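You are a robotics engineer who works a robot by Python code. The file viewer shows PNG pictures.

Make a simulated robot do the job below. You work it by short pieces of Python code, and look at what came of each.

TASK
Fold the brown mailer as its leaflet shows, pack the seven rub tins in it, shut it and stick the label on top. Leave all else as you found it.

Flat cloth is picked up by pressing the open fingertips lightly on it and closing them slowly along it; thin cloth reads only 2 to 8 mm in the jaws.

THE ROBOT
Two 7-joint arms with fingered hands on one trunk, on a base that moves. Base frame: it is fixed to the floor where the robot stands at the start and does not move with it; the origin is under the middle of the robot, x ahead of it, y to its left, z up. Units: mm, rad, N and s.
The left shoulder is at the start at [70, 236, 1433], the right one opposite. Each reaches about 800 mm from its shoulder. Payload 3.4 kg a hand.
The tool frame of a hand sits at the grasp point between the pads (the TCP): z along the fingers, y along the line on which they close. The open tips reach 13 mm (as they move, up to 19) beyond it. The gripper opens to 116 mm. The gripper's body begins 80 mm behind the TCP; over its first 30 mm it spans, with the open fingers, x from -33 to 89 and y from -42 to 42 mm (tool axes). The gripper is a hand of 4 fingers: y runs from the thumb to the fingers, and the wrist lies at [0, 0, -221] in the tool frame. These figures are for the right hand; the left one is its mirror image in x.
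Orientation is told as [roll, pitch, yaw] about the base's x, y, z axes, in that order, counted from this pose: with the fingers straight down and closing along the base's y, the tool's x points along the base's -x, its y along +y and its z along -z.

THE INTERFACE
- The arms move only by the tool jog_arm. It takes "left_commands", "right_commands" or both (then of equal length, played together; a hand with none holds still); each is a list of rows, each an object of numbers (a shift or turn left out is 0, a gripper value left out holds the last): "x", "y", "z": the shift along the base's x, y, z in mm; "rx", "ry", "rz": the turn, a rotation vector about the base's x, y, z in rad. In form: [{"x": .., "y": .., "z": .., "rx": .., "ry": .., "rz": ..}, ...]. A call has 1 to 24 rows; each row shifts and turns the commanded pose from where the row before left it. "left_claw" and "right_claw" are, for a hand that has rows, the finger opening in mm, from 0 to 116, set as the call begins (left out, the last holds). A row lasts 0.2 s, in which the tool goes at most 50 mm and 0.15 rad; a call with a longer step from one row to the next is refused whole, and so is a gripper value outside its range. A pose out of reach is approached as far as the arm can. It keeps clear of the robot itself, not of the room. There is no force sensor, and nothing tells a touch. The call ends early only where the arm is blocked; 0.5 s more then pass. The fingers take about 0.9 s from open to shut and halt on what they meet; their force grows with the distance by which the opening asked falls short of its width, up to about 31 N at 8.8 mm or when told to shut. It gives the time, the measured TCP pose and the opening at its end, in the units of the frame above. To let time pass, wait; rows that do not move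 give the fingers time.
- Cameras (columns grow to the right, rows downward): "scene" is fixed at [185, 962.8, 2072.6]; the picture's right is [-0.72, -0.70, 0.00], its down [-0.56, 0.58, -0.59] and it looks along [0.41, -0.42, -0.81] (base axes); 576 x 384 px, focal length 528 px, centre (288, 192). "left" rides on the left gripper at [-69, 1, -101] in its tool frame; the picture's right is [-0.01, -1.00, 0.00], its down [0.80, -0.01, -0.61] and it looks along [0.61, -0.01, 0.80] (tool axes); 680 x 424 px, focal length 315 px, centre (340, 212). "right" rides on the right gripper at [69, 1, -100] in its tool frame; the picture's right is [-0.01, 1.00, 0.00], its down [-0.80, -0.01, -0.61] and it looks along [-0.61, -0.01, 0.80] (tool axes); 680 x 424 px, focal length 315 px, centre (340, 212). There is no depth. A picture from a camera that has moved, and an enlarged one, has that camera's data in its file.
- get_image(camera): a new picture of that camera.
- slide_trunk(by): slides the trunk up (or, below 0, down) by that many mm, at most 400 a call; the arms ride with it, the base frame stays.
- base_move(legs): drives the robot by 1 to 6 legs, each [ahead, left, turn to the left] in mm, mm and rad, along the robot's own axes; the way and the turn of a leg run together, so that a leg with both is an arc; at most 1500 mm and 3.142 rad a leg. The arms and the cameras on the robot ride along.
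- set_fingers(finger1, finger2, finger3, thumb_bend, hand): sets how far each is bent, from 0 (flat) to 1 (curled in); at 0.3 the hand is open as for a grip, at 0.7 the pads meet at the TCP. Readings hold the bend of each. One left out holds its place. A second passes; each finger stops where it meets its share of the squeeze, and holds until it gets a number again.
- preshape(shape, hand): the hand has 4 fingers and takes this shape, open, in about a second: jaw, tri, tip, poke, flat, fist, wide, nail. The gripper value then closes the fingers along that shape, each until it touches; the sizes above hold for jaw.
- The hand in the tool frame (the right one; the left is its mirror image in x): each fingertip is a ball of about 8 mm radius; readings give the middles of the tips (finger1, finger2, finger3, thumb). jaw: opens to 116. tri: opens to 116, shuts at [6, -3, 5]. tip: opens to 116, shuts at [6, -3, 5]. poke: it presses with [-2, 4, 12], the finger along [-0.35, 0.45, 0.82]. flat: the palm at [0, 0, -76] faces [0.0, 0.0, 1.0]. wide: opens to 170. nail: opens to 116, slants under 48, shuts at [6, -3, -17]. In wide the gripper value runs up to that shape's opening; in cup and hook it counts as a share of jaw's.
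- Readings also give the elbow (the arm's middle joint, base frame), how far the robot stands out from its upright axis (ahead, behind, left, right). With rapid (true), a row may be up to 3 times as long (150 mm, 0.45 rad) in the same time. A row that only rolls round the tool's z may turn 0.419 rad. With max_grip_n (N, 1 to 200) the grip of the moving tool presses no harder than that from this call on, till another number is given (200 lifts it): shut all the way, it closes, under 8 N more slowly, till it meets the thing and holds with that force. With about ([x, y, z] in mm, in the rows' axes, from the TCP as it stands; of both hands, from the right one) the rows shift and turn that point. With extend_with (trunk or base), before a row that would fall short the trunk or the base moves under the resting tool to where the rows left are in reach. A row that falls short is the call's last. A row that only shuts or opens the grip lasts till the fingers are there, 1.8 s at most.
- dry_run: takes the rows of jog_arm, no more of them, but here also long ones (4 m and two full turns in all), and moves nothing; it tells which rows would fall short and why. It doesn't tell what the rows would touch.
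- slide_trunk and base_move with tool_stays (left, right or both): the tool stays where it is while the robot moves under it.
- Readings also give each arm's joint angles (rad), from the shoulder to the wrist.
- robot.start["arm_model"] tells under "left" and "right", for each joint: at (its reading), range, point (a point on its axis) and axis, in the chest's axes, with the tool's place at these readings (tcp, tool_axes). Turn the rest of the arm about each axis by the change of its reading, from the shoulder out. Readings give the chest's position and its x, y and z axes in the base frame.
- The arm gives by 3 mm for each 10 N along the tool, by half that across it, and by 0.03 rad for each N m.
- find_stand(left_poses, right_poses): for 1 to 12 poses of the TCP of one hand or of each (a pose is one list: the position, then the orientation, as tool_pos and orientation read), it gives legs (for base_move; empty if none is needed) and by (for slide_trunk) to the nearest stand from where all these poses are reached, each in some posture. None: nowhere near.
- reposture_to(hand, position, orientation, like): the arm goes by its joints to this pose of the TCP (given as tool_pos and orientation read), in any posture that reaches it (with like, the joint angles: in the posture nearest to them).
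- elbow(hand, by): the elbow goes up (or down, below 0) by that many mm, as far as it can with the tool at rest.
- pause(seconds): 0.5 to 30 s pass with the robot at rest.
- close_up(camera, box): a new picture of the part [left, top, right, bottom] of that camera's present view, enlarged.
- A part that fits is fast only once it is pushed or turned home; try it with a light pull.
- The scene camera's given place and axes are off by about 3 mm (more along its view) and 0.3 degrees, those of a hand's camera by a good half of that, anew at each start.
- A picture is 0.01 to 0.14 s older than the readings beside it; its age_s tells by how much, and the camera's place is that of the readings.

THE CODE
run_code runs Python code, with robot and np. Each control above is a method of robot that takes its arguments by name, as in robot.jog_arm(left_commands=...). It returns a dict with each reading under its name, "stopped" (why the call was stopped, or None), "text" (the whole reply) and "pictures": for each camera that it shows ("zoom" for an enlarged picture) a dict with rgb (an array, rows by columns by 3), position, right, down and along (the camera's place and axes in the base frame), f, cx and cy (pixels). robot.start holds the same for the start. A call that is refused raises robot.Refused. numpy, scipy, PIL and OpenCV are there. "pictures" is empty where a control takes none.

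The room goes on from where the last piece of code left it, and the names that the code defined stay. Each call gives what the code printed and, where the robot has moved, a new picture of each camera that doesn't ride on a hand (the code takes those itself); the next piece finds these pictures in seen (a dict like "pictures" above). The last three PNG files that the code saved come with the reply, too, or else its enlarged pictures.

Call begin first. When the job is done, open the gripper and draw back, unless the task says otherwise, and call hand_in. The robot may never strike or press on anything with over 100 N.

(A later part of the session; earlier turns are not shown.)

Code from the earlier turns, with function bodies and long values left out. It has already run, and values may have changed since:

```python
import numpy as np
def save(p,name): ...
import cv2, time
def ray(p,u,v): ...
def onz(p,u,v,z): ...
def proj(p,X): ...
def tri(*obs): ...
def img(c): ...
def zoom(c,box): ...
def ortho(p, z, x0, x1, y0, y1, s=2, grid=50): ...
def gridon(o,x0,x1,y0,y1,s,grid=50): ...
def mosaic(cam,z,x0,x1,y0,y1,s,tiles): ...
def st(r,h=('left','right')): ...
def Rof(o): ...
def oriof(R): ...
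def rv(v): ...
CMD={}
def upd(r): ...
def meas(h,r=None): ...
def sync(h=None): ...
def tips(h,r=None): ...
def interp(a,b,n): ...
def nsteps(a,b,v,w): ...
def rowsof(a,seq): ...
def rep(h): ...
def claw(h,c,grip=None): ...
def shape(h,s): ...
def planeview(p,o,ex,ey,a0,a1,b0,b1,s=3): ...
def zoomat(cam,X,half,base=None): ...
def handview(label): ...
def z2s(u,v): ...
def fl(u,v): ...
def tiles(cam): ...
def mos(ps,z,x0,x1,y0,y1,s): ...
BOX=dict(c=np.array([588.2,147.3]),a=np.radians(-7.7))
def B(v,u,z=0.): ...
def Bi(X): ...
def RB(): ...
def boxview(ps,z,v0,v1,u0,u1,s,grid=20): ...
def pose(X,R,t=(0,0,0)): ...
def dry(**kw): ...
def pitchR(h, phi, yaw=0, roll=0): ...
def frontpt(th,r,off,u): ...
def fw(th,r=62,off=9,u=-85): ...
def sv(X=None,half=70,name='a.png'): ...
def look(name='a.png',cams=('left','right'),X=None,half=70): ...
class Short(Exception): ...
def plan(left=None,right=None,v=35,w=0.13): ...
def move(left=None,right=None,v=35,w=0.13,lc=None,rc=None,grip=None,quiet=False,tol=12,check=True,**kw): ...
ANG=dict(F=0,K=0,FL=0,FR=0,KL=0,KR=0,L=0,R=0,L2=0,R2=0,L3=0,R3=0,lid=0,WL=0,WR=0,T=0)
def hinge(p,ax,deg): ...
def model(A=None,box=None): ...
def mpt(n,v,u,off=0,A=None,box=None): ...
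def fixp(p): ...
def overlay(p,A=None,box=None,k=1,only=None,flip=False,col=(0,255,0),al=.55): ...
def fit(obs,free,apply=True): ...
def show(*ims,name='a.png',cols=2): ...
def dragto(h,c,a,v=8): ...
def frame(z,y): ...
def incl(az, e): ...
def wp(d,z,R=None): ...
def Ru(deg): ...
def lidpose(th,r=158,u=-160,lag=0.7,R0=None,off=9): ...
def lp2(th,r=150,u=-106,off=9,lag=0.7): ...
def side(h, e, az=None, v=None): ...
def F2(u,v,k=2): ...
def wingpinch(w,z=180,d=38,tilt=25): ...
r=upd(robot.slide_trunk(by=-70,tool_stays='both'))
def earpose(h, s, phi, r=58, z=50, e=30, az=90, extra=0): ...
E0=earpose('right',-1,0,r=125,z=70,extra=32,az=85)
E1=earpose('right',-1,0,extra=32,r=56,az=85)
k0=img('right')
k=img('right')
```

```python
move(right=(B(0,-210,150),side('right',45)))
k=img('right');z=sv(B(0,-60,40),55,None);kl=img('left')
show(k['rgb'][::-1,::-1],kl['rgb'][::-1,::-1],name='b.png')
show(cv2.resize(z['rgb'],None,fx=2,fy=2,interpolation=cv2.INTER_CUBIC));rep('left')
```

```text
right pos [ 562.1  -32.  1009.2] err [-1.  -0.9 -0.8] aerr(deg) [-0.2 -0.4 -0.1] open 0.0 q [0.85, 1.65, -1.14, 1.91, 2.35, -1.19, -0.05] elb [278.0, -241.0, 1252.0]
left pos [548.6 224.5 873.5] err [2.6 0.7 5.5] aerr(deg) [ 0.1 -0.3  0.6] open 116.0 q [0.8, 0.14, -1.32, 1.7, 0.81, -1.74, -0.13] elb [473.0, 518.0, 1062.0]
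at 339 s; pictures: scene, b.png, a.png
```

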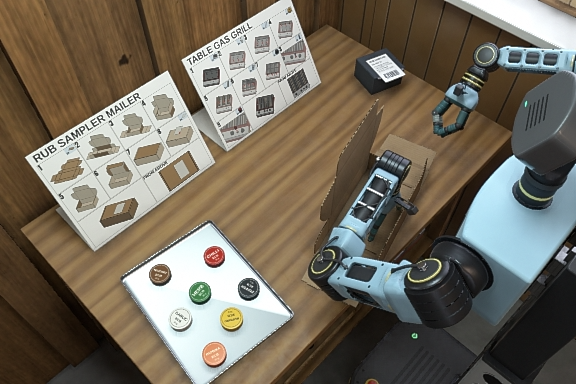

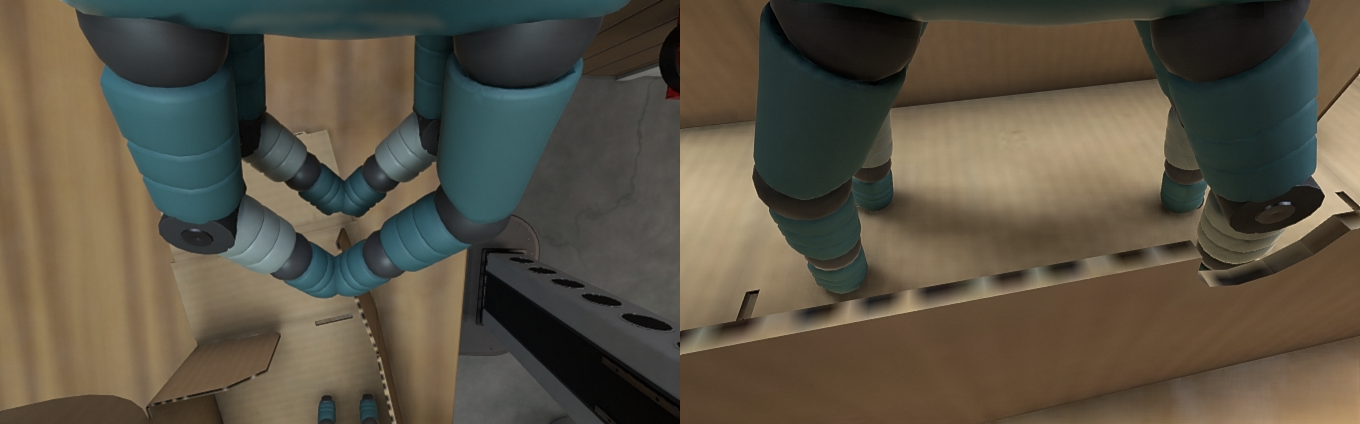

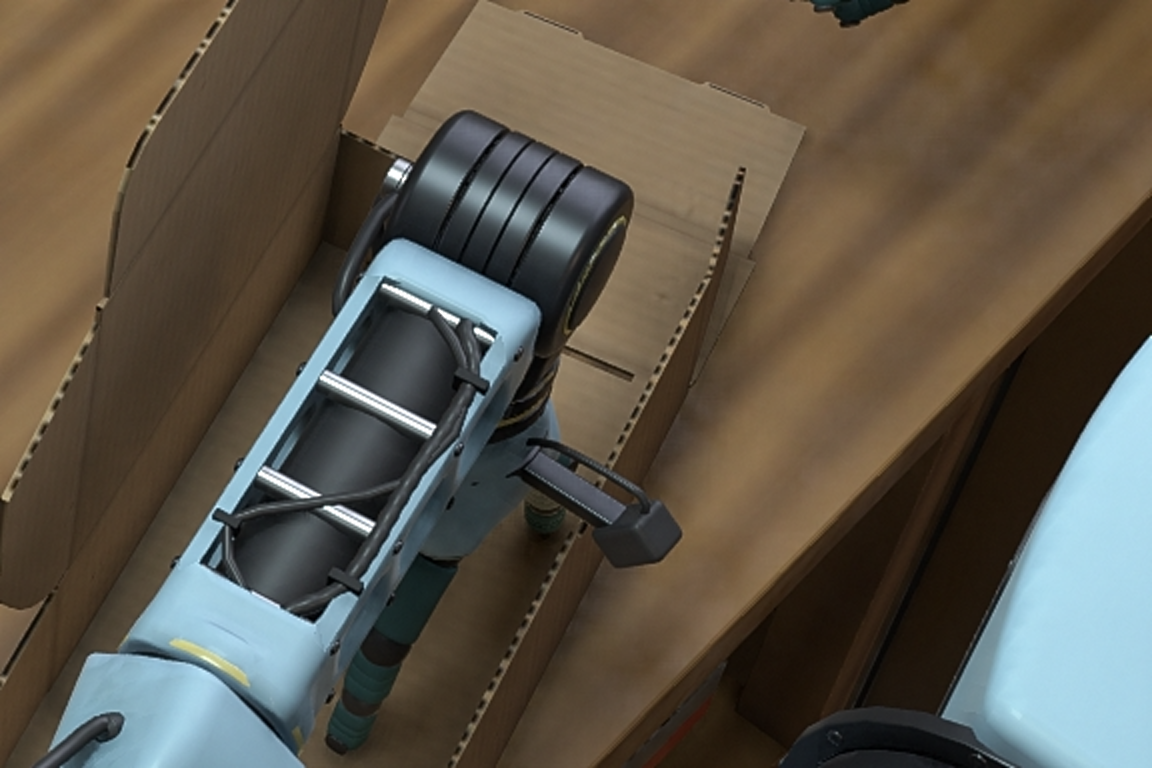

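```python
fit([(z,(806/2,128/2),'R3',(-77,-285)),(z,(755/2,260/2),'R',(-84,-204.5)),(z,(392/2,115/2),'R',(84,-204.5)),(k,F2(333,320,1),'sRa',(-43.6,-121.6)),(k,F2(170,263,1),'R',(84,-204.5)),(z,(742/2,168/2),'FR',(-140.5,-203)),(z,(572/2,535/2),'F',(-158.5,-13)),(k,F2(365,296,1),'FR',(-153,-178))][:7],['x','y','a','F','FR'])
show(overlay(z,k=1.3),overlay(k,flip=True,k=1.2))
```

```text
{'x': np.float64(583.0), 'y': np.float64(211.3), 'a': np.float64(13.2), 'F': np.float64(92.7), 'FR': np.float64(10.3)} res mm [  1.7   5.5  -0.2   5.8  -1.3   0.7   2.4  -4.8   1.2  -2.7  -0.5   2.2   7.6 -17.7]
at 339 s; pictures: a.png
```

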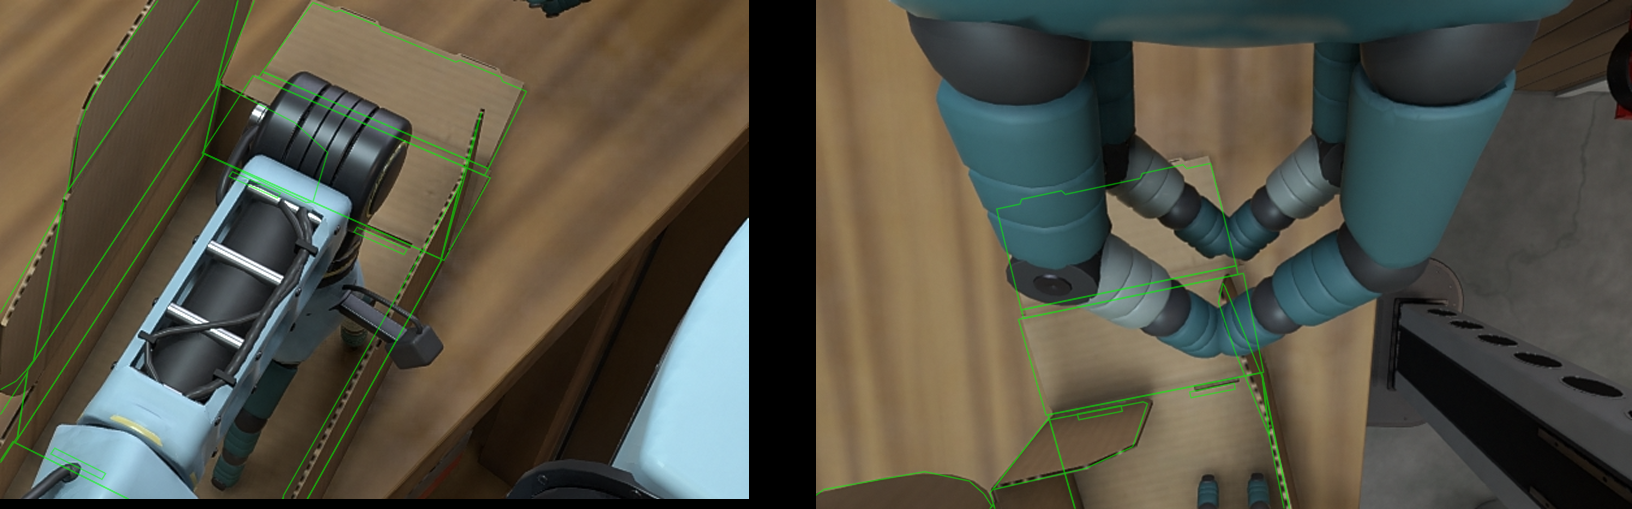

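```python
fit([(z,(806/2,128/2),'R3',(-77,-285)),(z,(755/2,260/2),'R',(-84,-204.5)),(z,(392/2,115/2),'R',(84,-204.5)),(k,F2(333,320,1),'sRa',(-43.6,-121.6)),(k,F2(170,263,1),'R',(84,-204.5)),(z,(742/2,168/2),'FR',(-140.5,-203)),(z,(572/2,535/2),'F',(-158.5,13))],['x','y','a','F','FR'])
p,R=CMD['left'];move(left=(p+[0,0,2],R),quiet=True)
dragto('left',[556,205],np.radians(-1))
p,R=CMD['left'];move(left=(p+[0,0,25],R),quiet=True)
move(right=(B(-30,-190,170),side('right',45)),rc=60)
k=img('right');z=sv(B(0,-60,40),55,None)
show(overlay(z,k=2),overlay(k,flip=True,k=1.7),cols=1)
```

```text
{'x': np.float64(578.2), 'y': np.float64(206.8), 'a': np.float64(14.8), 'F': np.float64(96.0), 'FR': np.float64(8.6)} res mm [ 1.5  1.1  1.7  2.  -1.   0.1  1.1 -0.3  1.4 -1.9  0.3 -1.3  0.8 -2.2]
left pos [530.3 230.4 874.4] err [0.7 0.3 4.4] aerr(deg) [-0.2 -0.2  1. ] open 115.3 q [0.82, 0.18, -1.37, 1.78, 0.84, -1.73, -0.33] elb [474.0, 531.0, 1063.0]
right pos [ 522.2   13.8 1028.4] err [-0.5 -1.8 -1.6] aerr(deg) [ 0.2 -0.  -0. ] open 59.4 q [0.94, 1.8, -1.23, 2.21, 2.35, -1.04, 0.09] elb [241.0, -238.0, 1277.0]
at 345 s; pictures: scene, a.png
```

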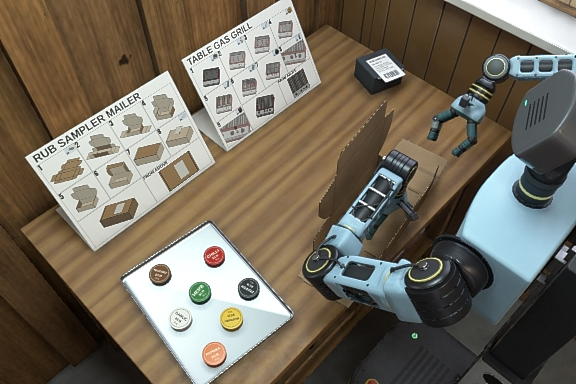

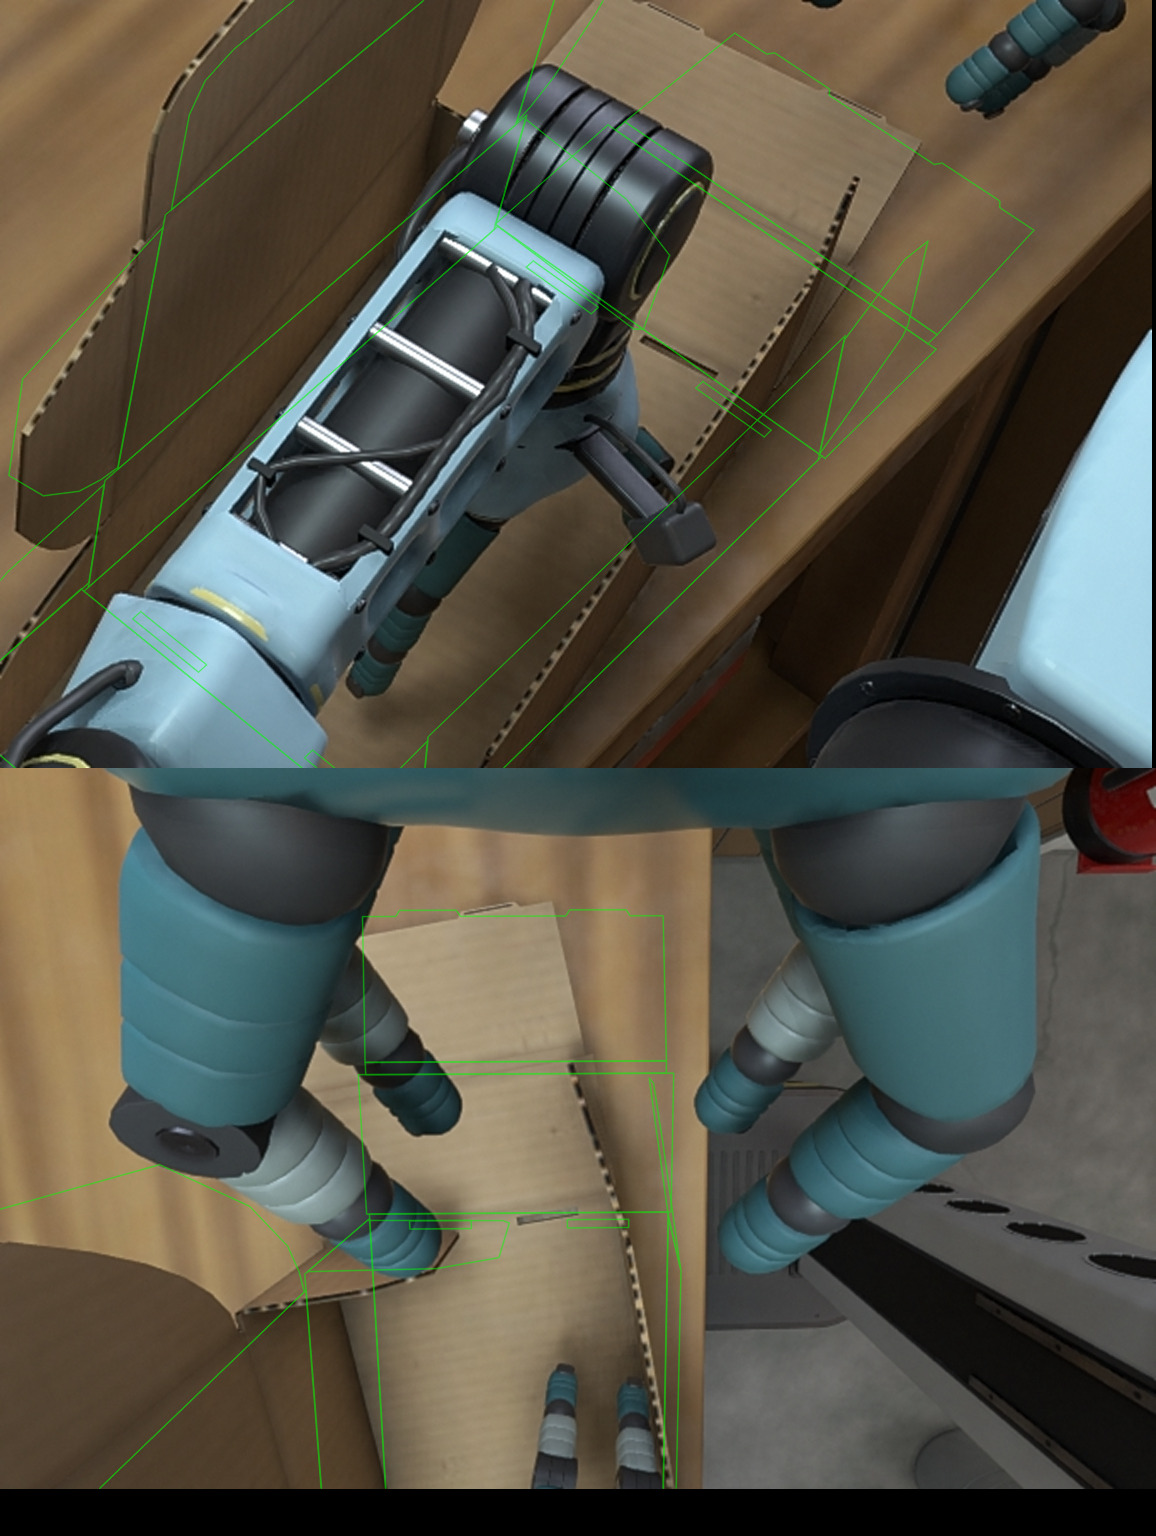

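```python
def G2(u,v): return F2(u,v-768,1.7)
fit([(z,(921/2,144/2),'R3',(-77,-285)),(k,G2(553,902),'R3',(-77,-285)),(k,G2(548,1217),'sRa',(-43.6,-121.6)),(z,(679/2,356/2),'sRa',(-43.6,-121.6)),(z,(857/2,178/2),'FR',(-140.5,-203)),(k,G2(570,1066),'FR',(-140.5,-203)),(k,G2(238,1314),'K',(158.5,-125.5)),(k,G2(622,1240),'F',(-158.5,-125.5))][:7],['x','y','a','F','FR','K'])
p,R=CMD['left'];move(left=[(p+[0,0,85],R),(np.array([520,400,1000.]),Rof([0,0,-np.pi]))])
Rp=frame([0,0,-1],[1,0,0])
move(right=[(B(-70,-90,130),frame([0,.3,-1],[1,0,0])),(B(-78,-45,105),Rp)],rc=50)
k=img('right');z=sv(B(0,-20,40),70,None)
show(overlay(z,k=2),overlay(k,flip=True,k=1.7),cols=1)
```

```text
{'x': np.float64(564.2), 'y': np.float64(207.0), 'a': np.float64(8.9), 'F': np.float64(89.0), 'FR': np.float64(9.0), 'K': np.float64(91.3)} res mm [ 2.7  0.4  1.8  0.   2.  -0.4  0.1  2.5  1.8 -0.4  1.6 -0.4 -0.1 -0.6]
left pos [520.3 401.5 998.8] err [ 0.3  1.5 -1.2] aerr(deg) [-0.3  0.  -0.1] open 116.0 q [1.15, 0.86, -1.28, 2.37, 1.36, -1.74, -0.12] elb [457.0, 699.0, 1173.0]
right pos [495.2 152.7 963.5] err [ 1.1  2.2 -1.5] aerr(deg) [0.2 0.1 0.2] open 49.6 q [1.0, 0.83, -1.3, 2.42, 1.2, -1.74, 1.34] elb [444.0, -150.0, 1144.0]
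at 350 s; pictures: scene, a.png
```

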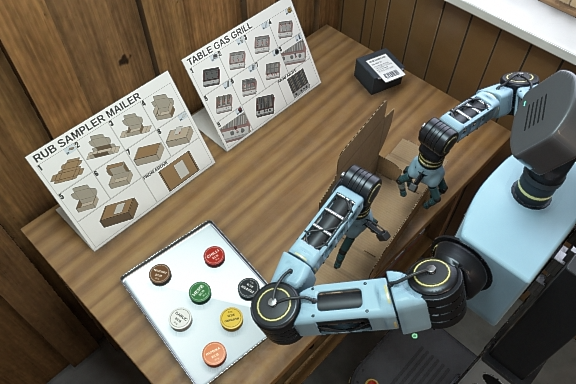

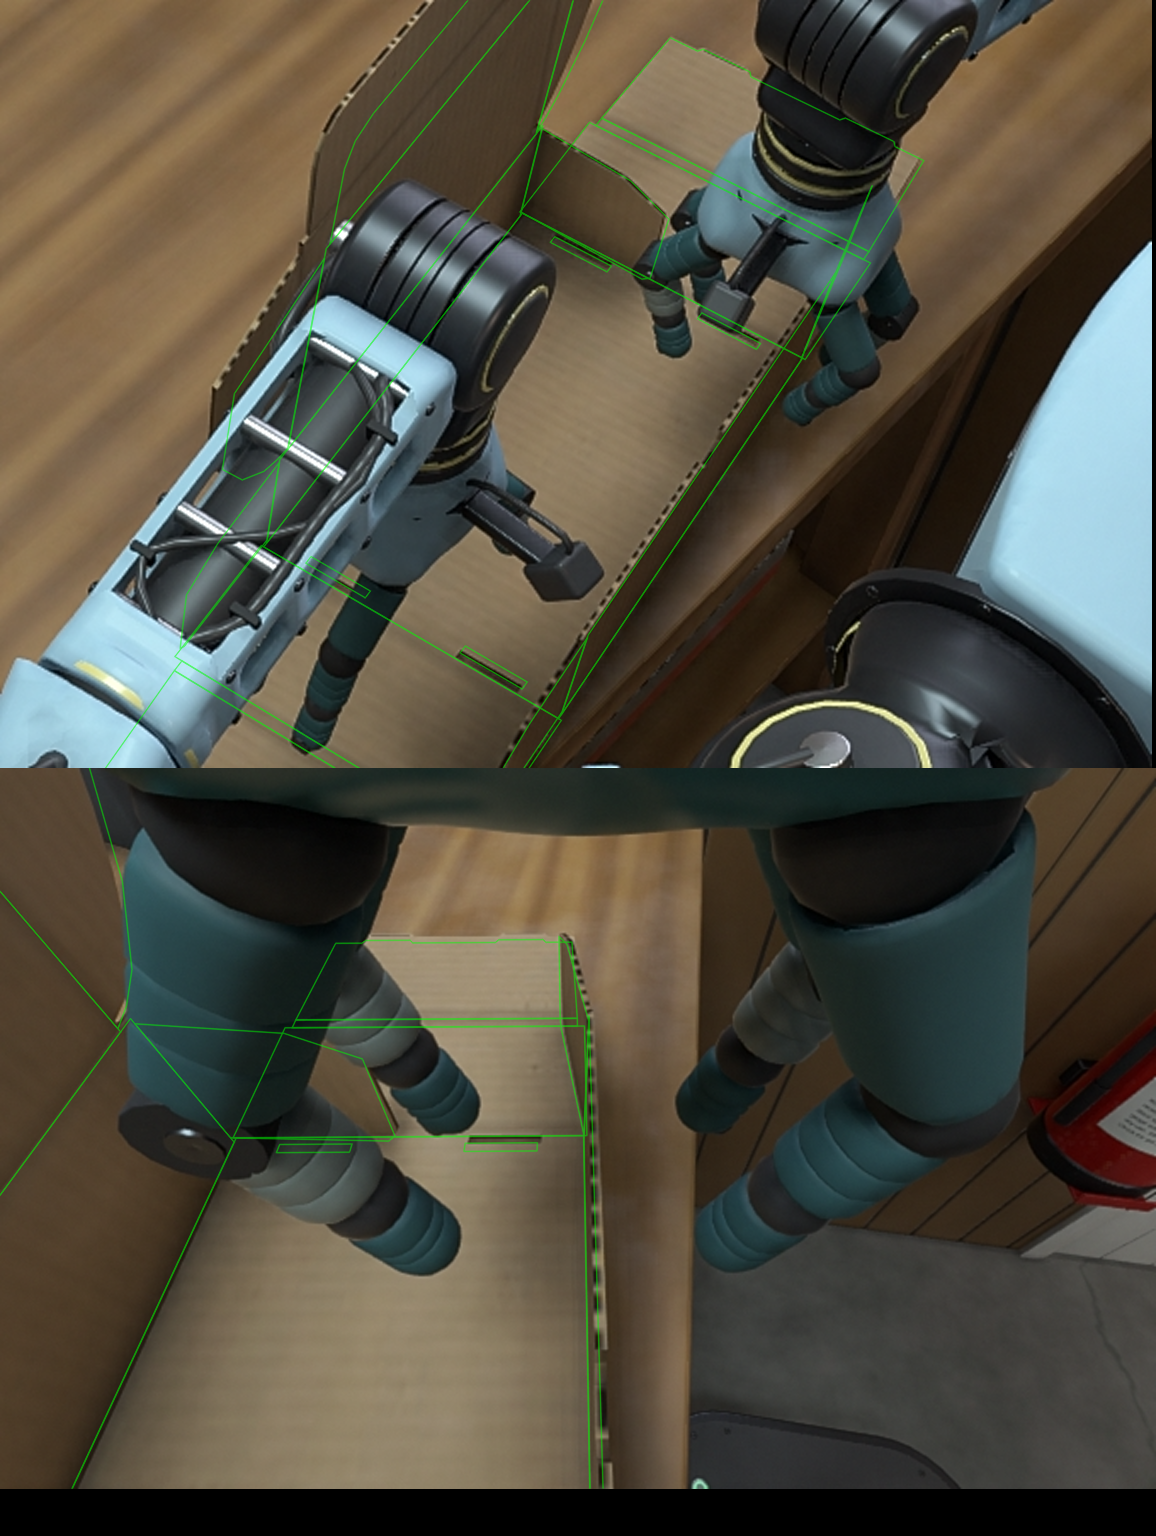

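```python
move(right=(B(-83,-45,45),Rp),v=20)
claw('right',0,grip=25)
dragto('right',[552,205],np.radians(-0.5))
claw('right',50,grip=200)
p,R=CMD['right'];move(right=(p+[0,0,65],R))
k=img('right');z=sv(B(0,-20,40),70,None)
show(overlay(z,k=2),overlay(k,flip=True,k=1.7),cols=1)
```

```text
right pos [489.6 150.3 904.4] err [ 0.4  0.5 -0.6] aerr(deg) [0.2 0.1 0.1] open 49.6 q [0.9, 0.85, -1.41, 2.35, 1.01, -1.62, 1.3] elb [430.0, -150.0, 1126.0]
right pos [468.9 159.8 904.3] err [ 0.3 -0.9 -0.7] aerr(deg) [-0.2 -0.1  0.5] open 2.0 q [0.85, 0.8, -1.42, 2.4, 0.96, -1.67, 1.52] elb [426.0, -140.0, 1112.0]
right pos [469.7 159.8 969.1] err [ 1.1 -0.9 -0.9] aerr(deg) [-0.1 -0.1  0.4] open 49.3 q [0.96, 0.79, -1.29, 2.49, 1.17, -1.79, 1.59] elb [445.0, -138.0, 1136.0]
at 359 s; pictures: scene, a.png
```

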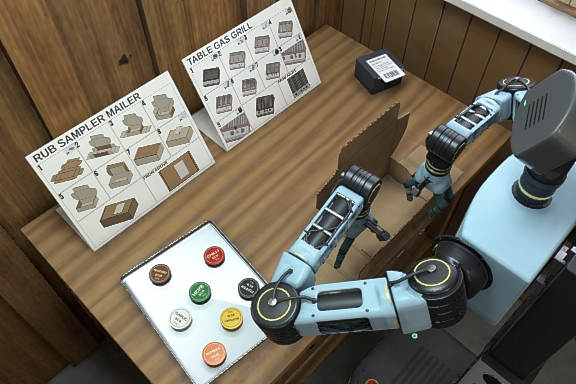

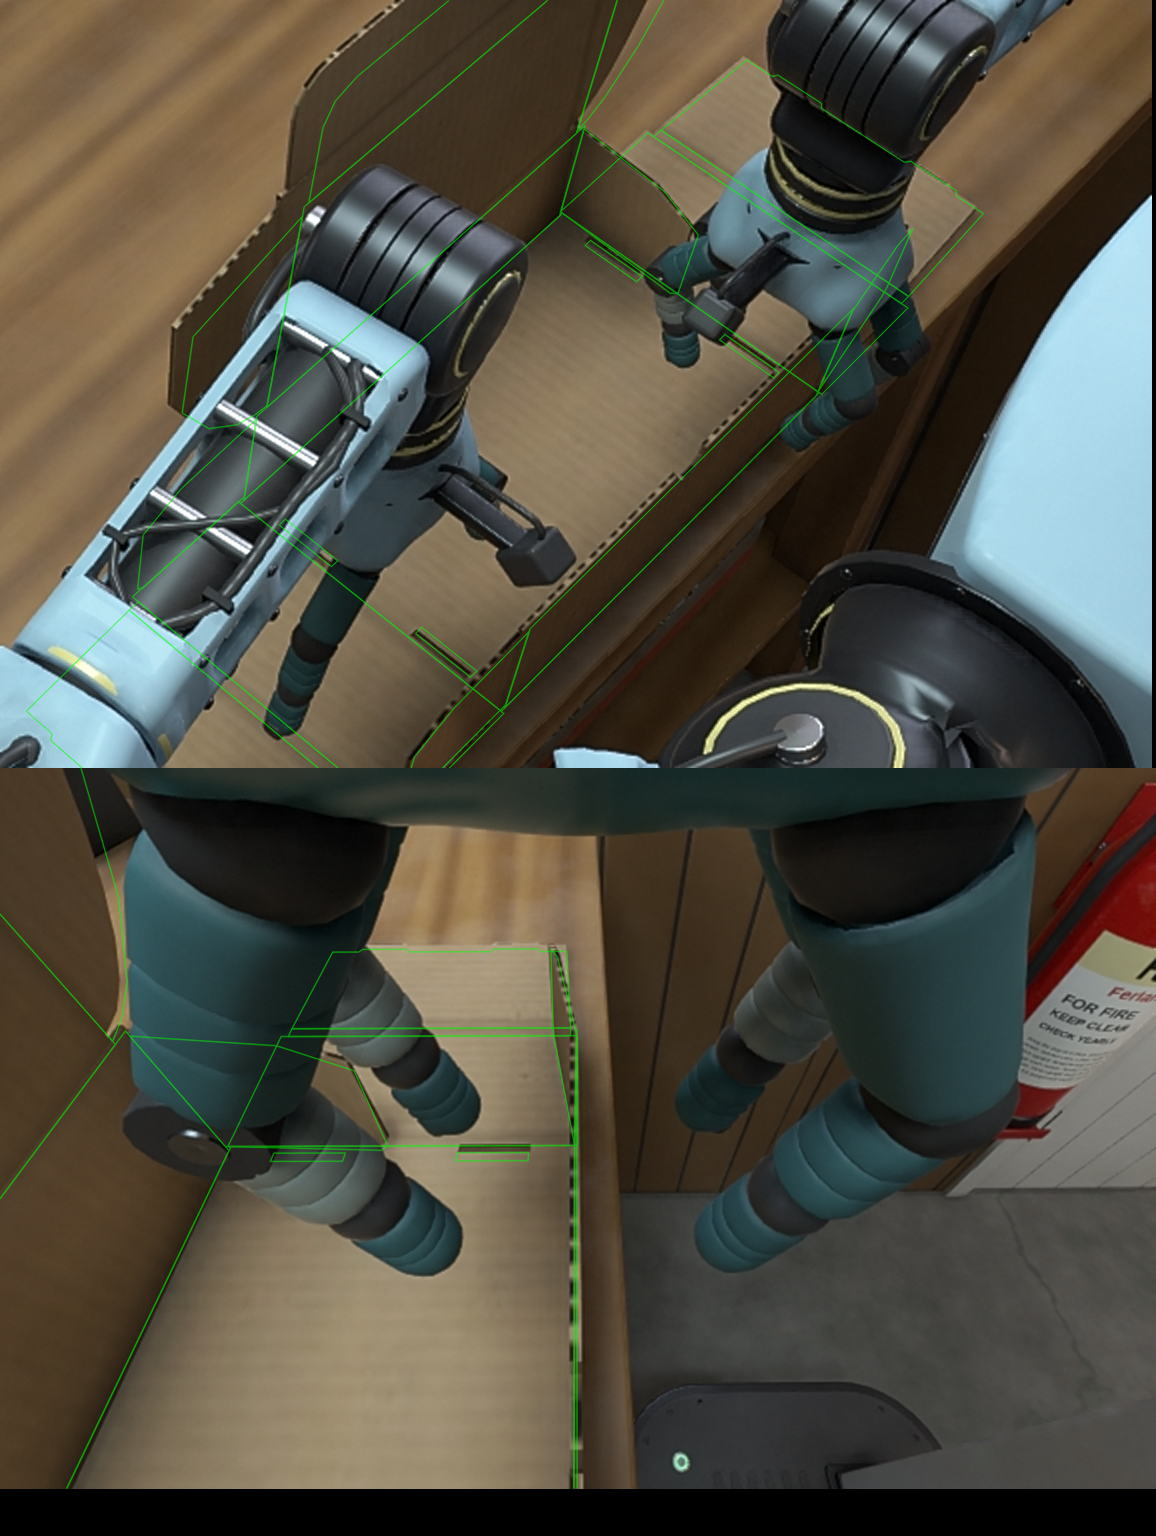

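```python
ANG.update(F=90,lid=-5);BOX['c']=np.array([552.5,204.])
move(right=(B(-90,-150,100),frame([0.2,0.3,-1],[1,0,0])),rc=0)
move(left=[(B(-12,45,115),pitchR('left',0)),(B(-12,45,25),None)]);move(left=(B(-12,45,8),None),v=6)
r=upd(robot.slide_trunk(by=60,tool_stays='both'));print(r['stopped'],r['chest position']);sync('right');rep('left')
def fear(h,phi,r=60,z=21,e=35,extra=0,az=None):
    t=1 if h=='left' else -1;f=np.radians(phi);off=12+extra
    az=np.interp(phi,[0,90,120],[20,100,115]) if az is None else az
    R=incl(-t*az,e)
    v=-(82.5-r*np.sin(f)+off*np.cos(f));u=t*(125.5+r*np.cos(f)+off*np.sin(f))
    return pose(B(v,u,z),R,(t*19,0,5))
E0=fear('right',5,z=75,extra=25);E1=fear('right',5,extra=15)
dry(right=[E0,E1]+[fear('right',t) for t in (9,30,60,90,105,118)])
```

```text
DRY: right hand would fall short: row 1, 2, 3, 4 (row 1: joint 4 at its end (1 is at the shoulder); short by 21.0 mm and 0.07 rad; the last pose is in reach with the trunk moved by 100.0 mm; with extend_with the robot looks for a place from which the rows are in reach)
right fingertips at the last pose, as now bent (base frame): [[494.0, 72.0, 966.0], [493.0, 35.0, 955.0], [429.0, 39.0, 944.0], [429.0, 75.0, 955.0]]
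Traceback (most recent call last):
  File "code63", line 3, in <module>
    move(right=(B(-90,-150,100),frame([0.2,0.3,-1],[1,0,0])),rc=0)
    ~~~~^^^^^^^^^^^^^^^^^^^^^^^^^^^^^^^^^^^^^^^^^^^^^^^^^^^^^^^^^^
  File "code19", line 29, in move
    print('DRY:',t[:900]);raise Short()
                          ^^^^^^^^^^^^^
Short
at 359 s; pictures: scene
```

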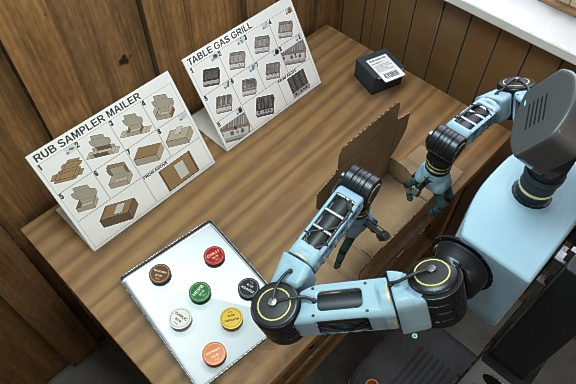

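```python
r=upd(robot.slide_trunk(by=100,tool_stays='both'));print(r['stopped'],r['chest position']);sync()
move(right=(B(-90,-150,110),frame([0.2,0.3,-1],[1,0,0])),rc=0)
move(left=[(B(-12,45,115),pitchR('left',0)),(B(-12,45,25),None)]);move(left=(B(-12,45,8),None),v=6)
def fear(h,phi,r=60,z=21,e=35,extra=0,az=None):
    t=1 if h=='left' else -1;f=np.radians(phi);off=12+extra
    az=np.interp(phi,[0,90,120],[20,100,115]) if az is None else az
    R=incl(-t*az,e)
    v=-(82.5-r*np.sin(f)+off*np.cos(f));u=t*(125.5+r*np.cos(f)+off*np.sin(f))
    return pose(B(v,u,z),R,(t*19,0,5))
E0=fear('right',5,z=75,extra=25);E1=fear('right',5,extra=15)
dry(right=[E0,E1]+[fear('right',t) for t in (9,30,60,90,105,118)])
```

```text
None [201.0, 272.8, 1349.0]
DRY: right hand would fall short: row 3, 4 (row 3: joint 4 at its end (1 is at the shoulder); short by 9.0 mm and 0.035 rad; the last pose is in reach with the trunk moved by 50.0 mm; with extend_with the robot looks for a place from which the rows are in reach)
right fingertips at the last pose, as now bent (base frame): [[493.0, 72.0, 977.0], [492.0, 35.0, 966.0], [428.0, 40.0, 955.0], [428.0, 76.0, 966.0]]
Traceback (most recent call last):
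  File "code64", line 3, in <module>
    move(right=(B(-90,-150,110),frame([0.2,0.3,-1],[1,0,0])),rc=0)
    ~~~~^^^^^^^^^^^^^^^^^^^^^^^^^^^^^^^^^^^^^^^^^^^^^^^^^^^^^^^^^^
  File "code19", line 29, in move
    print('DRY:',t[:900]);raise Short()
                          ^^^^^^^^^^^^^
Short
at 361 s; pictures: scene
```

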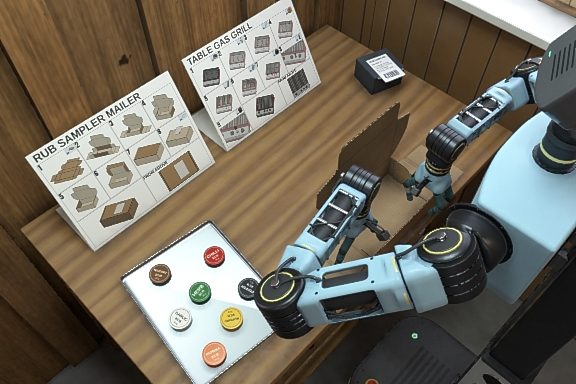

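```python
r=upd(robot.slide_trunk(by=60,tool_stays='both'));print(r['stopped'],r['chest position']);sync()
move(right=(B(-90,-150,105),frame([0.2,0.3,-1],[1,0,0])),rc=0)
move(left=[(B(-12,45,115),pitchR('left',0)),(B(-12,45,25),None)]);move(left=(B(-12,45,8),None),v=6)
def fear(h,phi,r=60,z=21,e=35,extra=0,az=None):
    t=1 if h=='left' else -1;f=np.radians(phi);off=12+extra
    az=np.interp(phi,[0,90,120],[20,100,115]) if az is None else az
    R=incl(-t*az,e)
    v=-(82.5-r*np.sin(f)+off*np.cos(f));u=t*(125.5+r*np.cos(f)+off*np.sin(f))
    return pose(B(v,u,z),R,(t*19,0,5))
E0=fear('right',5,z=75,extra=25);E1=fear('right',5,extra=15)
dry(right=[E0,E1]+[fear('right',t) for t in (9,30,60,90,105,118)])
```

```text
None [201.3, 271.4, 1407.2]
right pos [461.8  53.6 967.1] err [ 0.6 -1.2  2.1] aerr(deg) [ 0.4  0.  -0. ] open 13.7 q [0.57, 1.43, -1.58, 2.34, 0.57, -0.68, 1.28] elb [302.0, -231.0, 1354.0]
left pos [540.1 247.8 886.4] err [-0.8 -1.3  1.4] aerr(deg) [0.1 0.2 0.1] open 116.0 q [0.8, 0.17, -1.65, 1.4, 0.83, -1.28, -0.2] elb [465.0, 525.0, 1213.0]
left pos [540.3 247.5 874.1] err [-0.6 -1.6  6.1] aerr(deg) [-0.  -0.2  0.1] open 115.9 q [0.78, 0.14, -1.66, 1.34, 0.82, -1.24, -0.22] elb [460.0, 517.0, 1210.0]
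every row is in reach
right fingertips at the last pose, as now bent (base frame): [[491.0, 81.0, 885.0], [526.0, 95.0, 883.0], [529.0, 89.0, 876.0], [493.0, 76.0, 878.0]]
at 368 s; pictures: scene
```

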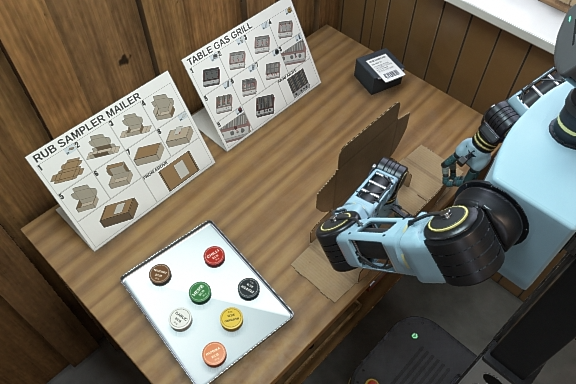

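```python
move(right=[E0,E1],v=25)
k0=img('right')
move(right=[fear('right',t) for t in (9,20,35)],v=6)
k=img('right');show(overlay(k0,flip=True,k=1.2),overlay(k,dict(FR=35),flip=True,k=1.2))
```

```text
right pos [432.2  31.6 885.5] err [-3.  -1.4  1.6] aerr(deg) [0.4 0.  0.2] open 0.0 q [0.14, 1.14, -1.74, 1.79, -1.43, -0.9, 2.34] elb [281.0, -199.0, 1270.0]
right pos [473.9  31.7 884.4] err [-1.8 -0.2  0.5] aerr(deg) [0.7 0.3 0.1] open 0.0 q [0.45, 1.21, -1.84, 1.65, -2.1, -0.56, 2.86] elb [314.0, -207.0, 1294.0]
at 373 s; pictures: scene, a.png
```

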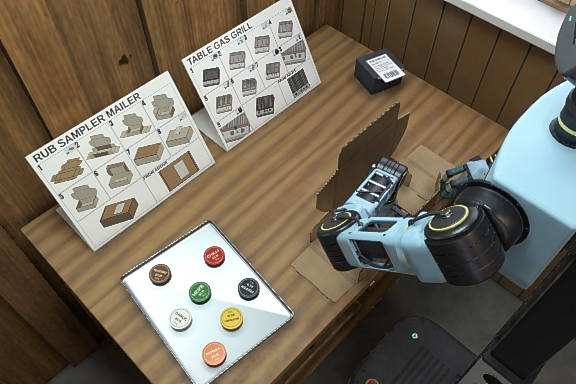

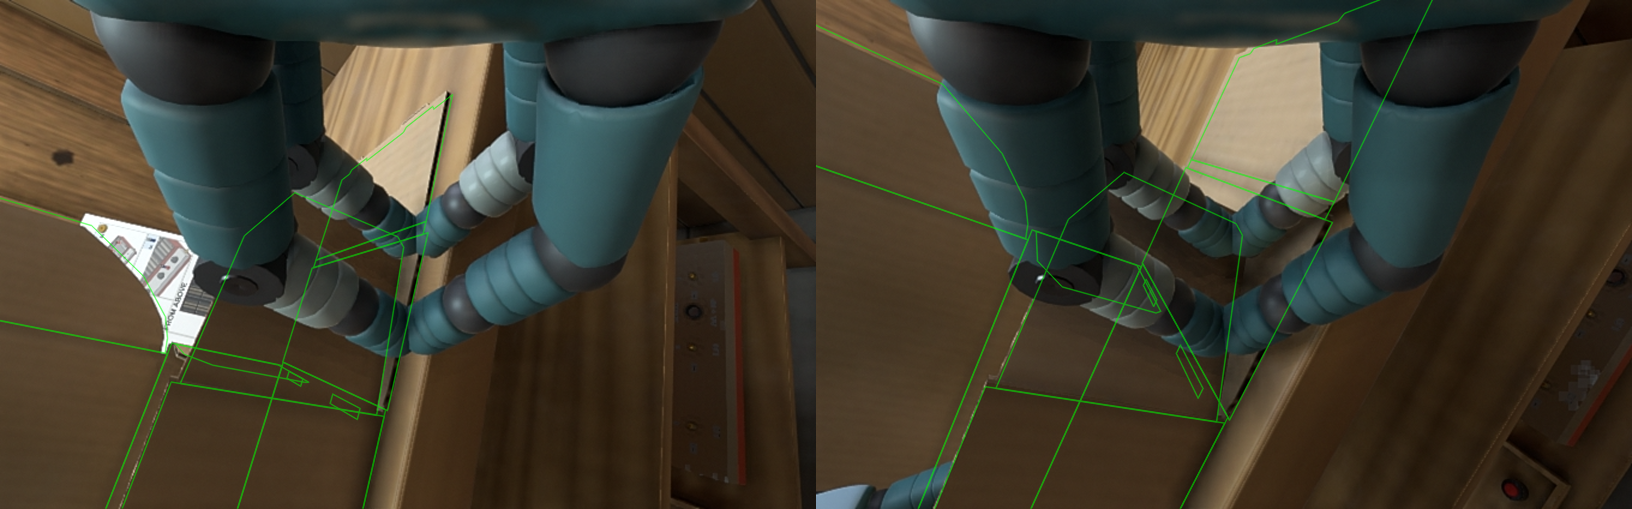

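```python
move(right=[fear('right',t) for t in (50,65,80,95,107,118)],v=10)
upd(robot.pause(seconds=6));k0=img('right')
move(right=[fear('right',t,az=100) for t in (100,85,70)],v=10)
k=img('right');z=sv(B(-20,-100,40),40,None);show(overlay(k0,dict(FR=118),flip=True,k=1.2),overlay(k,dict(FR=90),flip=True,k=1.2),overlay(z,dict(FR=90),k=1.4))
```

```text
DRY: right hand would fall short: row 3, 4, 5, 6, 7, 8, 10, 12 (row 3: joint 3, 7 at its end (1 is at the shoulder); short by 4.0 mm and 0.07 rad; another posture of the arm reaches the last pose; with extend_with the robot looks for a place from which the rows are in reach)
right fingertips at the last pose, as now bent (base frame): [[491.0, 82.0, 885.0], [527.0, 95.0, 882.0], [529.0, 90.0, 876.0], [493.0, 76.0, 878.0]]
Traceback (most recent call last):
  File "code67", line 2, in <module>
    move(right=[fear('right',t) for t in (50,65,80,95,107,118)],v=10)
    ~~~~^^^^^^^^^^^^^^^^^^^^^^^^^^^^^^^^^^^^^^^^^^^^^^^^^^^^^^^^^^^^^
  File "code19", line 29, in move
    print('DRY:',t[:900]);raise Short()
                          ^^^^^^^^^^^^^
Short
at 373 s; pictures: scene
```

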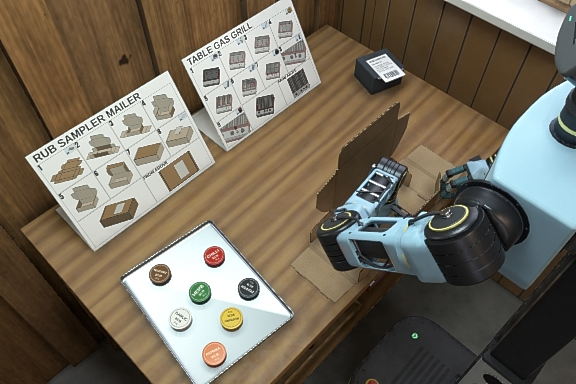

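```python
move(right=[fear('right',t,az=52) for t in (45,56)],v=8)
upd(robot.pause(seconds=2))
p,R=CMD['right'];move(right=[(p-R[:,2]*30,R)])
move(right=[(B(-90,-235,90),None)])
Pq=(B(-45,-225,75),side('right',32))
r=upd(robot.reposture_to(hand='right',position=Pq[0].tolist(),orientation=oriof(Pq[1]).tolist(),like=[0.5,1.1,-0.9,1.5,2.2,-1.2,-0.3]));sync('right');print(r['stopped'],r['stands out']);rep('right')
k=img('right');show(overlay(k,dict(FR=40),flip=True,k=1.5))
```

```text
right pos [491.4  43.2 884.4] err [-2.7 -0.8  0.5] aerr(deg) [0.3 0.  0.1] open 0.0 q [0.48, 1.18, -1.83, 1.65, -2.11, -0.5, 2.87] elb [321.0, -207.0, 1288.0]
right pos [476.8  24.5 901. ] err [-2.  -0.2 -0.1] aerr(deg) [ 0.3  0.  -0. ] open 0.0 q [0.49, 1.27, -1.86, 1.71, -2.16, -0.54, 2.89] elb [308.0, -220.0, 1312.0]
DRY: right hand would fall short: row 3 (row 3: joint 3, 7 at its end (1 is at the shoulder); short by 5.0 mm and 0.0 rad; another posture of the arm reaches the last pose; with extend_with the robot looks for a place from which the rows are in reach)
right fingertips at the last pose, as now bent (base frame): [[448.0, -15.0, 951.0], [477.0, -40.0, 948.0], [473.0, -44.0, 942.0], [444.0, -19.0, 944.0]]
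Traceback (most recent call last):
  File "code68", line 5, in <module>
    move(right=[(B(-90,-235,90),None)])
    ~~~~^^^^^^^^^^^^^^^^^^^^^^^^^^^^^^^
  File "code19", line 29, in move
    print('DRY:',t[:900]);raise Short()
                          ^^^^^^^^^^^^^
Short
at 378 s; pictures: scene
```

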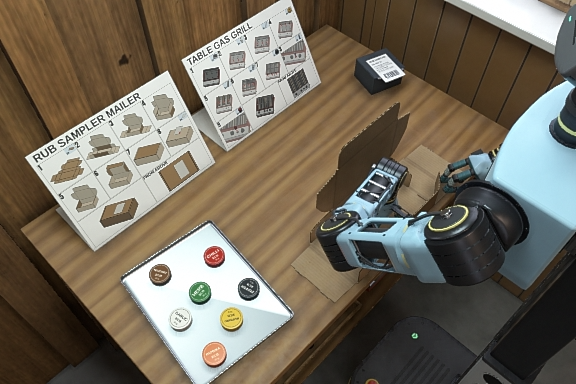

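```python
move(right=[fear('right',5,z=70,extra=20),(B(-90,-190,110),frame([0.2,0.3,-1],[1,0,0]))])
Pq=(B(-45,-225,75),side('right',32))
move(right=Pq)
k=img('right');show(overlay(k,dict(FR=40),flip=True,k=1.5))
```

```text
right pos [458.8  12.5 970.2] err [-2.  -2.3  0.2] aerr(deg) [ 0.2  0.  -0.1] open 0.0 q [0.53, 1.55, -1.53, 2.31, 0.7, -0.57, 1.13] elb [287.0, -236.0, 1380.0]
right pos [503.9 -21.4 936.4] err [-1.6 -0.8  1.4] aerr(deg) [ 0.7  0.3 -0.3] open 0.0 q [0.5, 1.22, -1.46, 1.32, 2.76, -1.03, -0.84] elb [330.0, -210.0, 1301.0]
at 383 s; pictures: scene, a.png
```

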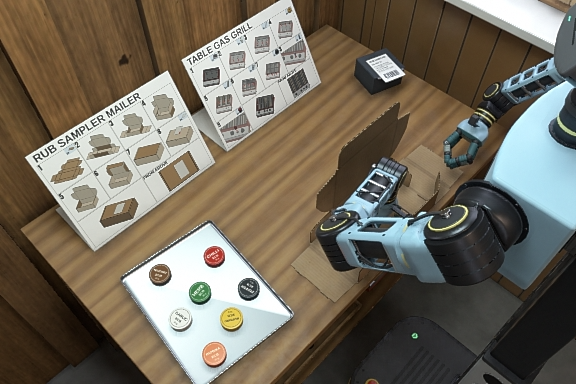

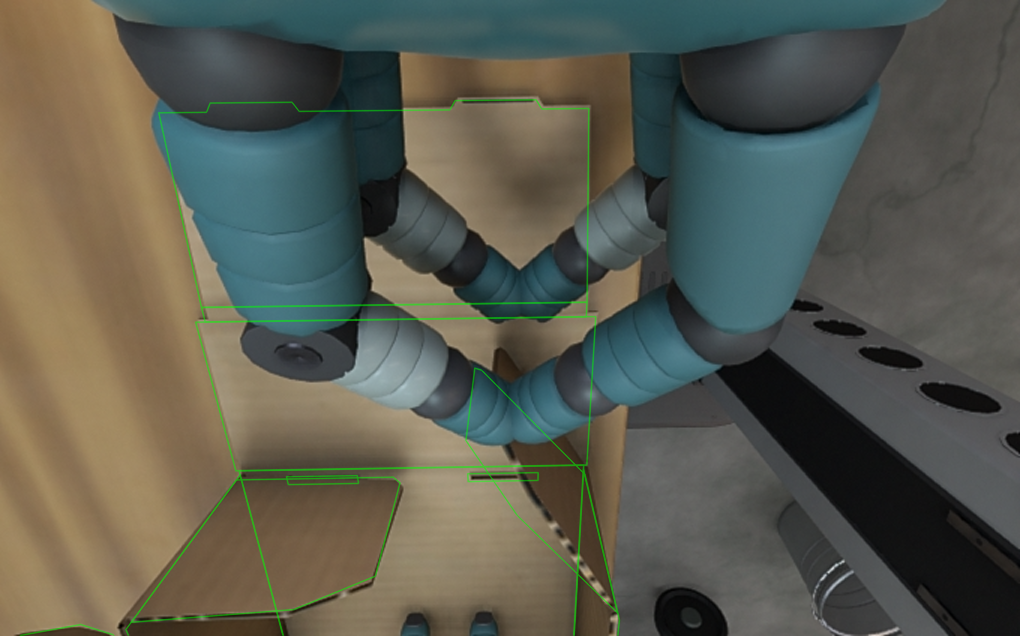

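```python
ANG['FR']=31
r=upd(robot.slide_trunk(by=-130,tool_stays='both'));print(r['stopped'],r['chest position']);sync('right');rep('left');rep('right')
def fear2(phi,**k): return fear('right',phi,az=np.interp(phi,[30,90,120],[65,100,114]),**k)
E0=fear2(30,z=70,extra=35);E1=fear2(30,extra=15)
dry(right=[E0,E1]+[fear2(t) for t in (35,60,90,105,118)])
```

```text
None [199.1, 269.8, 1279.6]
left pos [540.4 247.8 874.5] err [-0.5 -1.3  6.5] aerr(deg) [ 0.1  0.1 -0. ] open 115.4 q [0.94, 0.25, -1.54, 1.74, 0.95, -1.55, -0.1] elb [489.0, 549.0, 1117.0]
right pos [505.4 -21.9 935.8] err [0. 0. 0.] aerr(deg) [0. 0. 0.] open 0.0 q [0.61, 1.59, -1.38, 1.78, 2.7, -1.02, -0.6] elb [282.0, -238.0, 1264.0]
right hand would fall short: row 3 (row 3: joint 3, 5 at its end (1 is at the shoulder); short by 11.0 mm and 0.017 rad; another posture of the arm reaches the last pose; with extend_with the robot looks for a place from which the rows are in reach)
right fingertips at the last pose, as now bent (base frame): [[491.0, 84.0, 884.0], [527.0, 97.0, 882.0], [529.0, 91.0, 875.0], [493.0, 78.0, 878.0]]
at 386 s; pictures: scene
```

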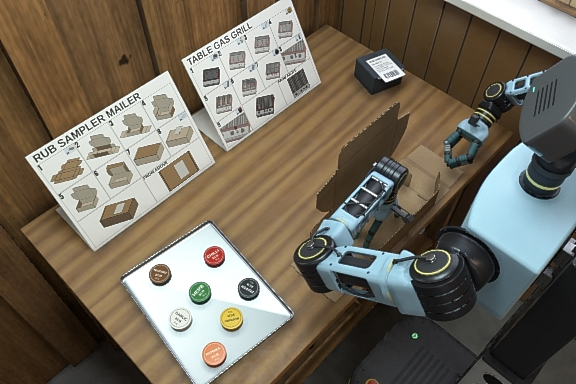

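```python
def fear2(phi,**k): return fear('right',phi,az=np.interp(phi,[30,90,120],[85,102,114]),e=38,**k)
E0=fear2(30,z=70,extra=35);E1=fear2(30,extra=15)
dry(right=[E0,E1]+[fear2(t) for t in (35,60,90,105,118)])
move(right=[E0,E1],v=20)
move(right=[fear2(t) for t in (35,50,65)],v=8)
k=img('right');z=sv(B(-20,-100,40),40,None);show(overlay(k,dict(FR=65),flip=True,k=1.2),overlay(z,dict(FR=65),k=1.3))
```

```text
every row is in reach
right fingertips at the last pose, as now bent (base frame): [[491.0, 84.0, 884.0], [527.0, 97.0, 882.0], [529.0, 91.0, 875.0], [493.0, 78.0, 878.0]]
right pos [455.3  13.1 883.6] err [-0.4  1.5 -0.5] aerr(deg) [ 0.4 -0.2  0. ] open 0.0 q [0.63, 1.62, -1.62, 1.97, 2.68, -0.66, -2.25] elb [276.0, -237.0, 1266.0]
right pos [498.6  37.6 883.1] err [-0.7  0.4 -1. ] aerr(deg) [ 0.3  0.  -0.1] open 0.0 q [0.72, 1.44, -1.53, 1.85, 2.44, -0.82, -2.01] elb [313.0, -231.0, 1229.0]
at 391 s; pictures: scene, a.png
```

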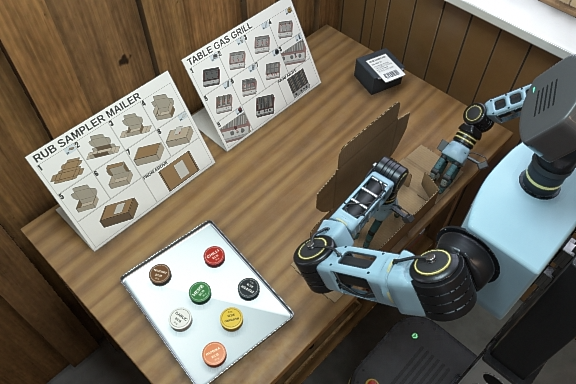

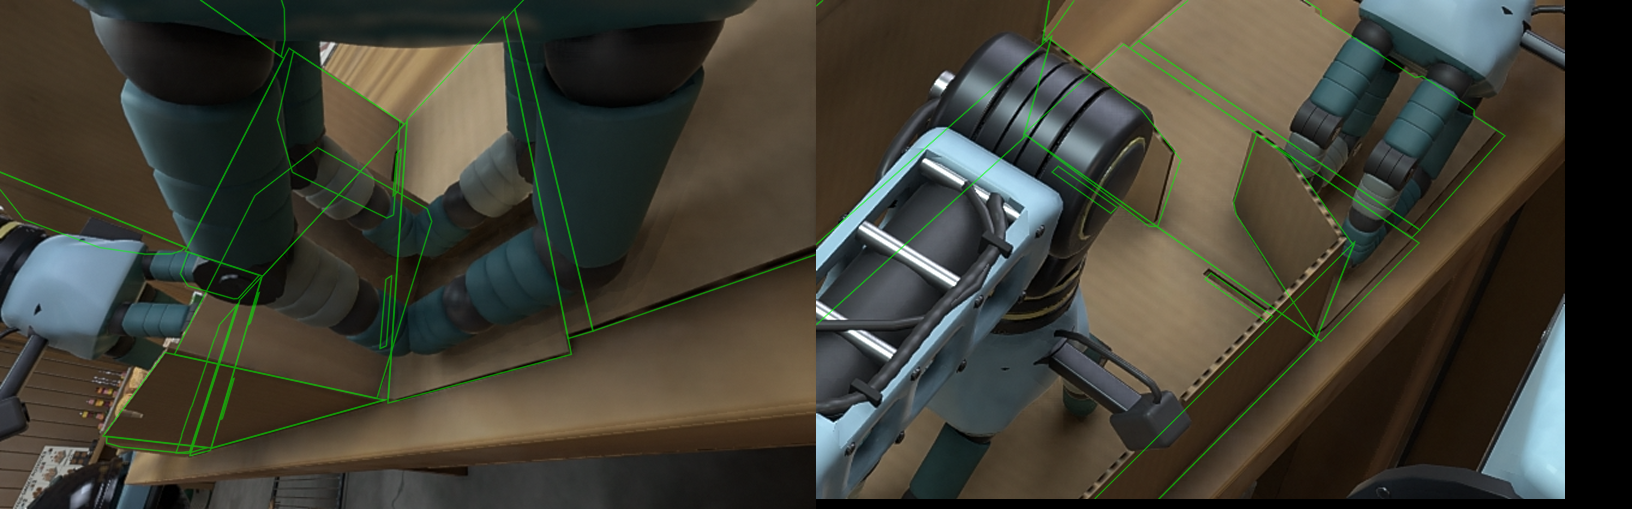

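```python
move(right=[fear2(t) for t in (80,95,107,118)],v=8)
upd(robot.pause(seconds=6));z0=sv(B(-20,-100,40),40,None)
move(right=[fear2(t) for t in (105,90,75)],v=10)
move(right=[(B(-20,-205,60),incl(92,38)),(B(0,-175,125),side('right',45))],rc=60)
k=img('right');z=sv(B(-20,-100,40),40,None);show(overlay(z0,dict(FR=118),k=1.3),overlay(z,dict(FR=90),k=1.3),overlay(k,dict(FR=90),flip=True,k=1.2))
```

```text
right pos [510.7  85.  883.2] err [-1.  -0.3 -0.9] aerr(deg) [ 0.1 -0.  -0. ] open 0.0 q [0.82, 1.19, -1.51, 1.73, 2.23, -1.05, -1.91] elb [364.0, -206.0, 1195.0]
right pos [504.8  46.3 882. ] err [-0.4  1.  -2.1] aerr(deg) [ 0.2 -0.3 -0.1] open 0.0 q [0.7, 1.39, -1.48, 1.82, 2.39, -0.86, -1.98] elb [319.0, -227.0, 1221.0]
right pos [549.5  30.1 984.1] err [-1.5  1.1 -0.9] aerr(deg) [-0.1 -0.  -0. ] open 59.4 q [0.82, 1.57, -1.28, 2.04, 2.22, -0.92, 0.06] elb [292.0, -236.0, 1265.0]
at 405 s; pictures: scene, a.png
```

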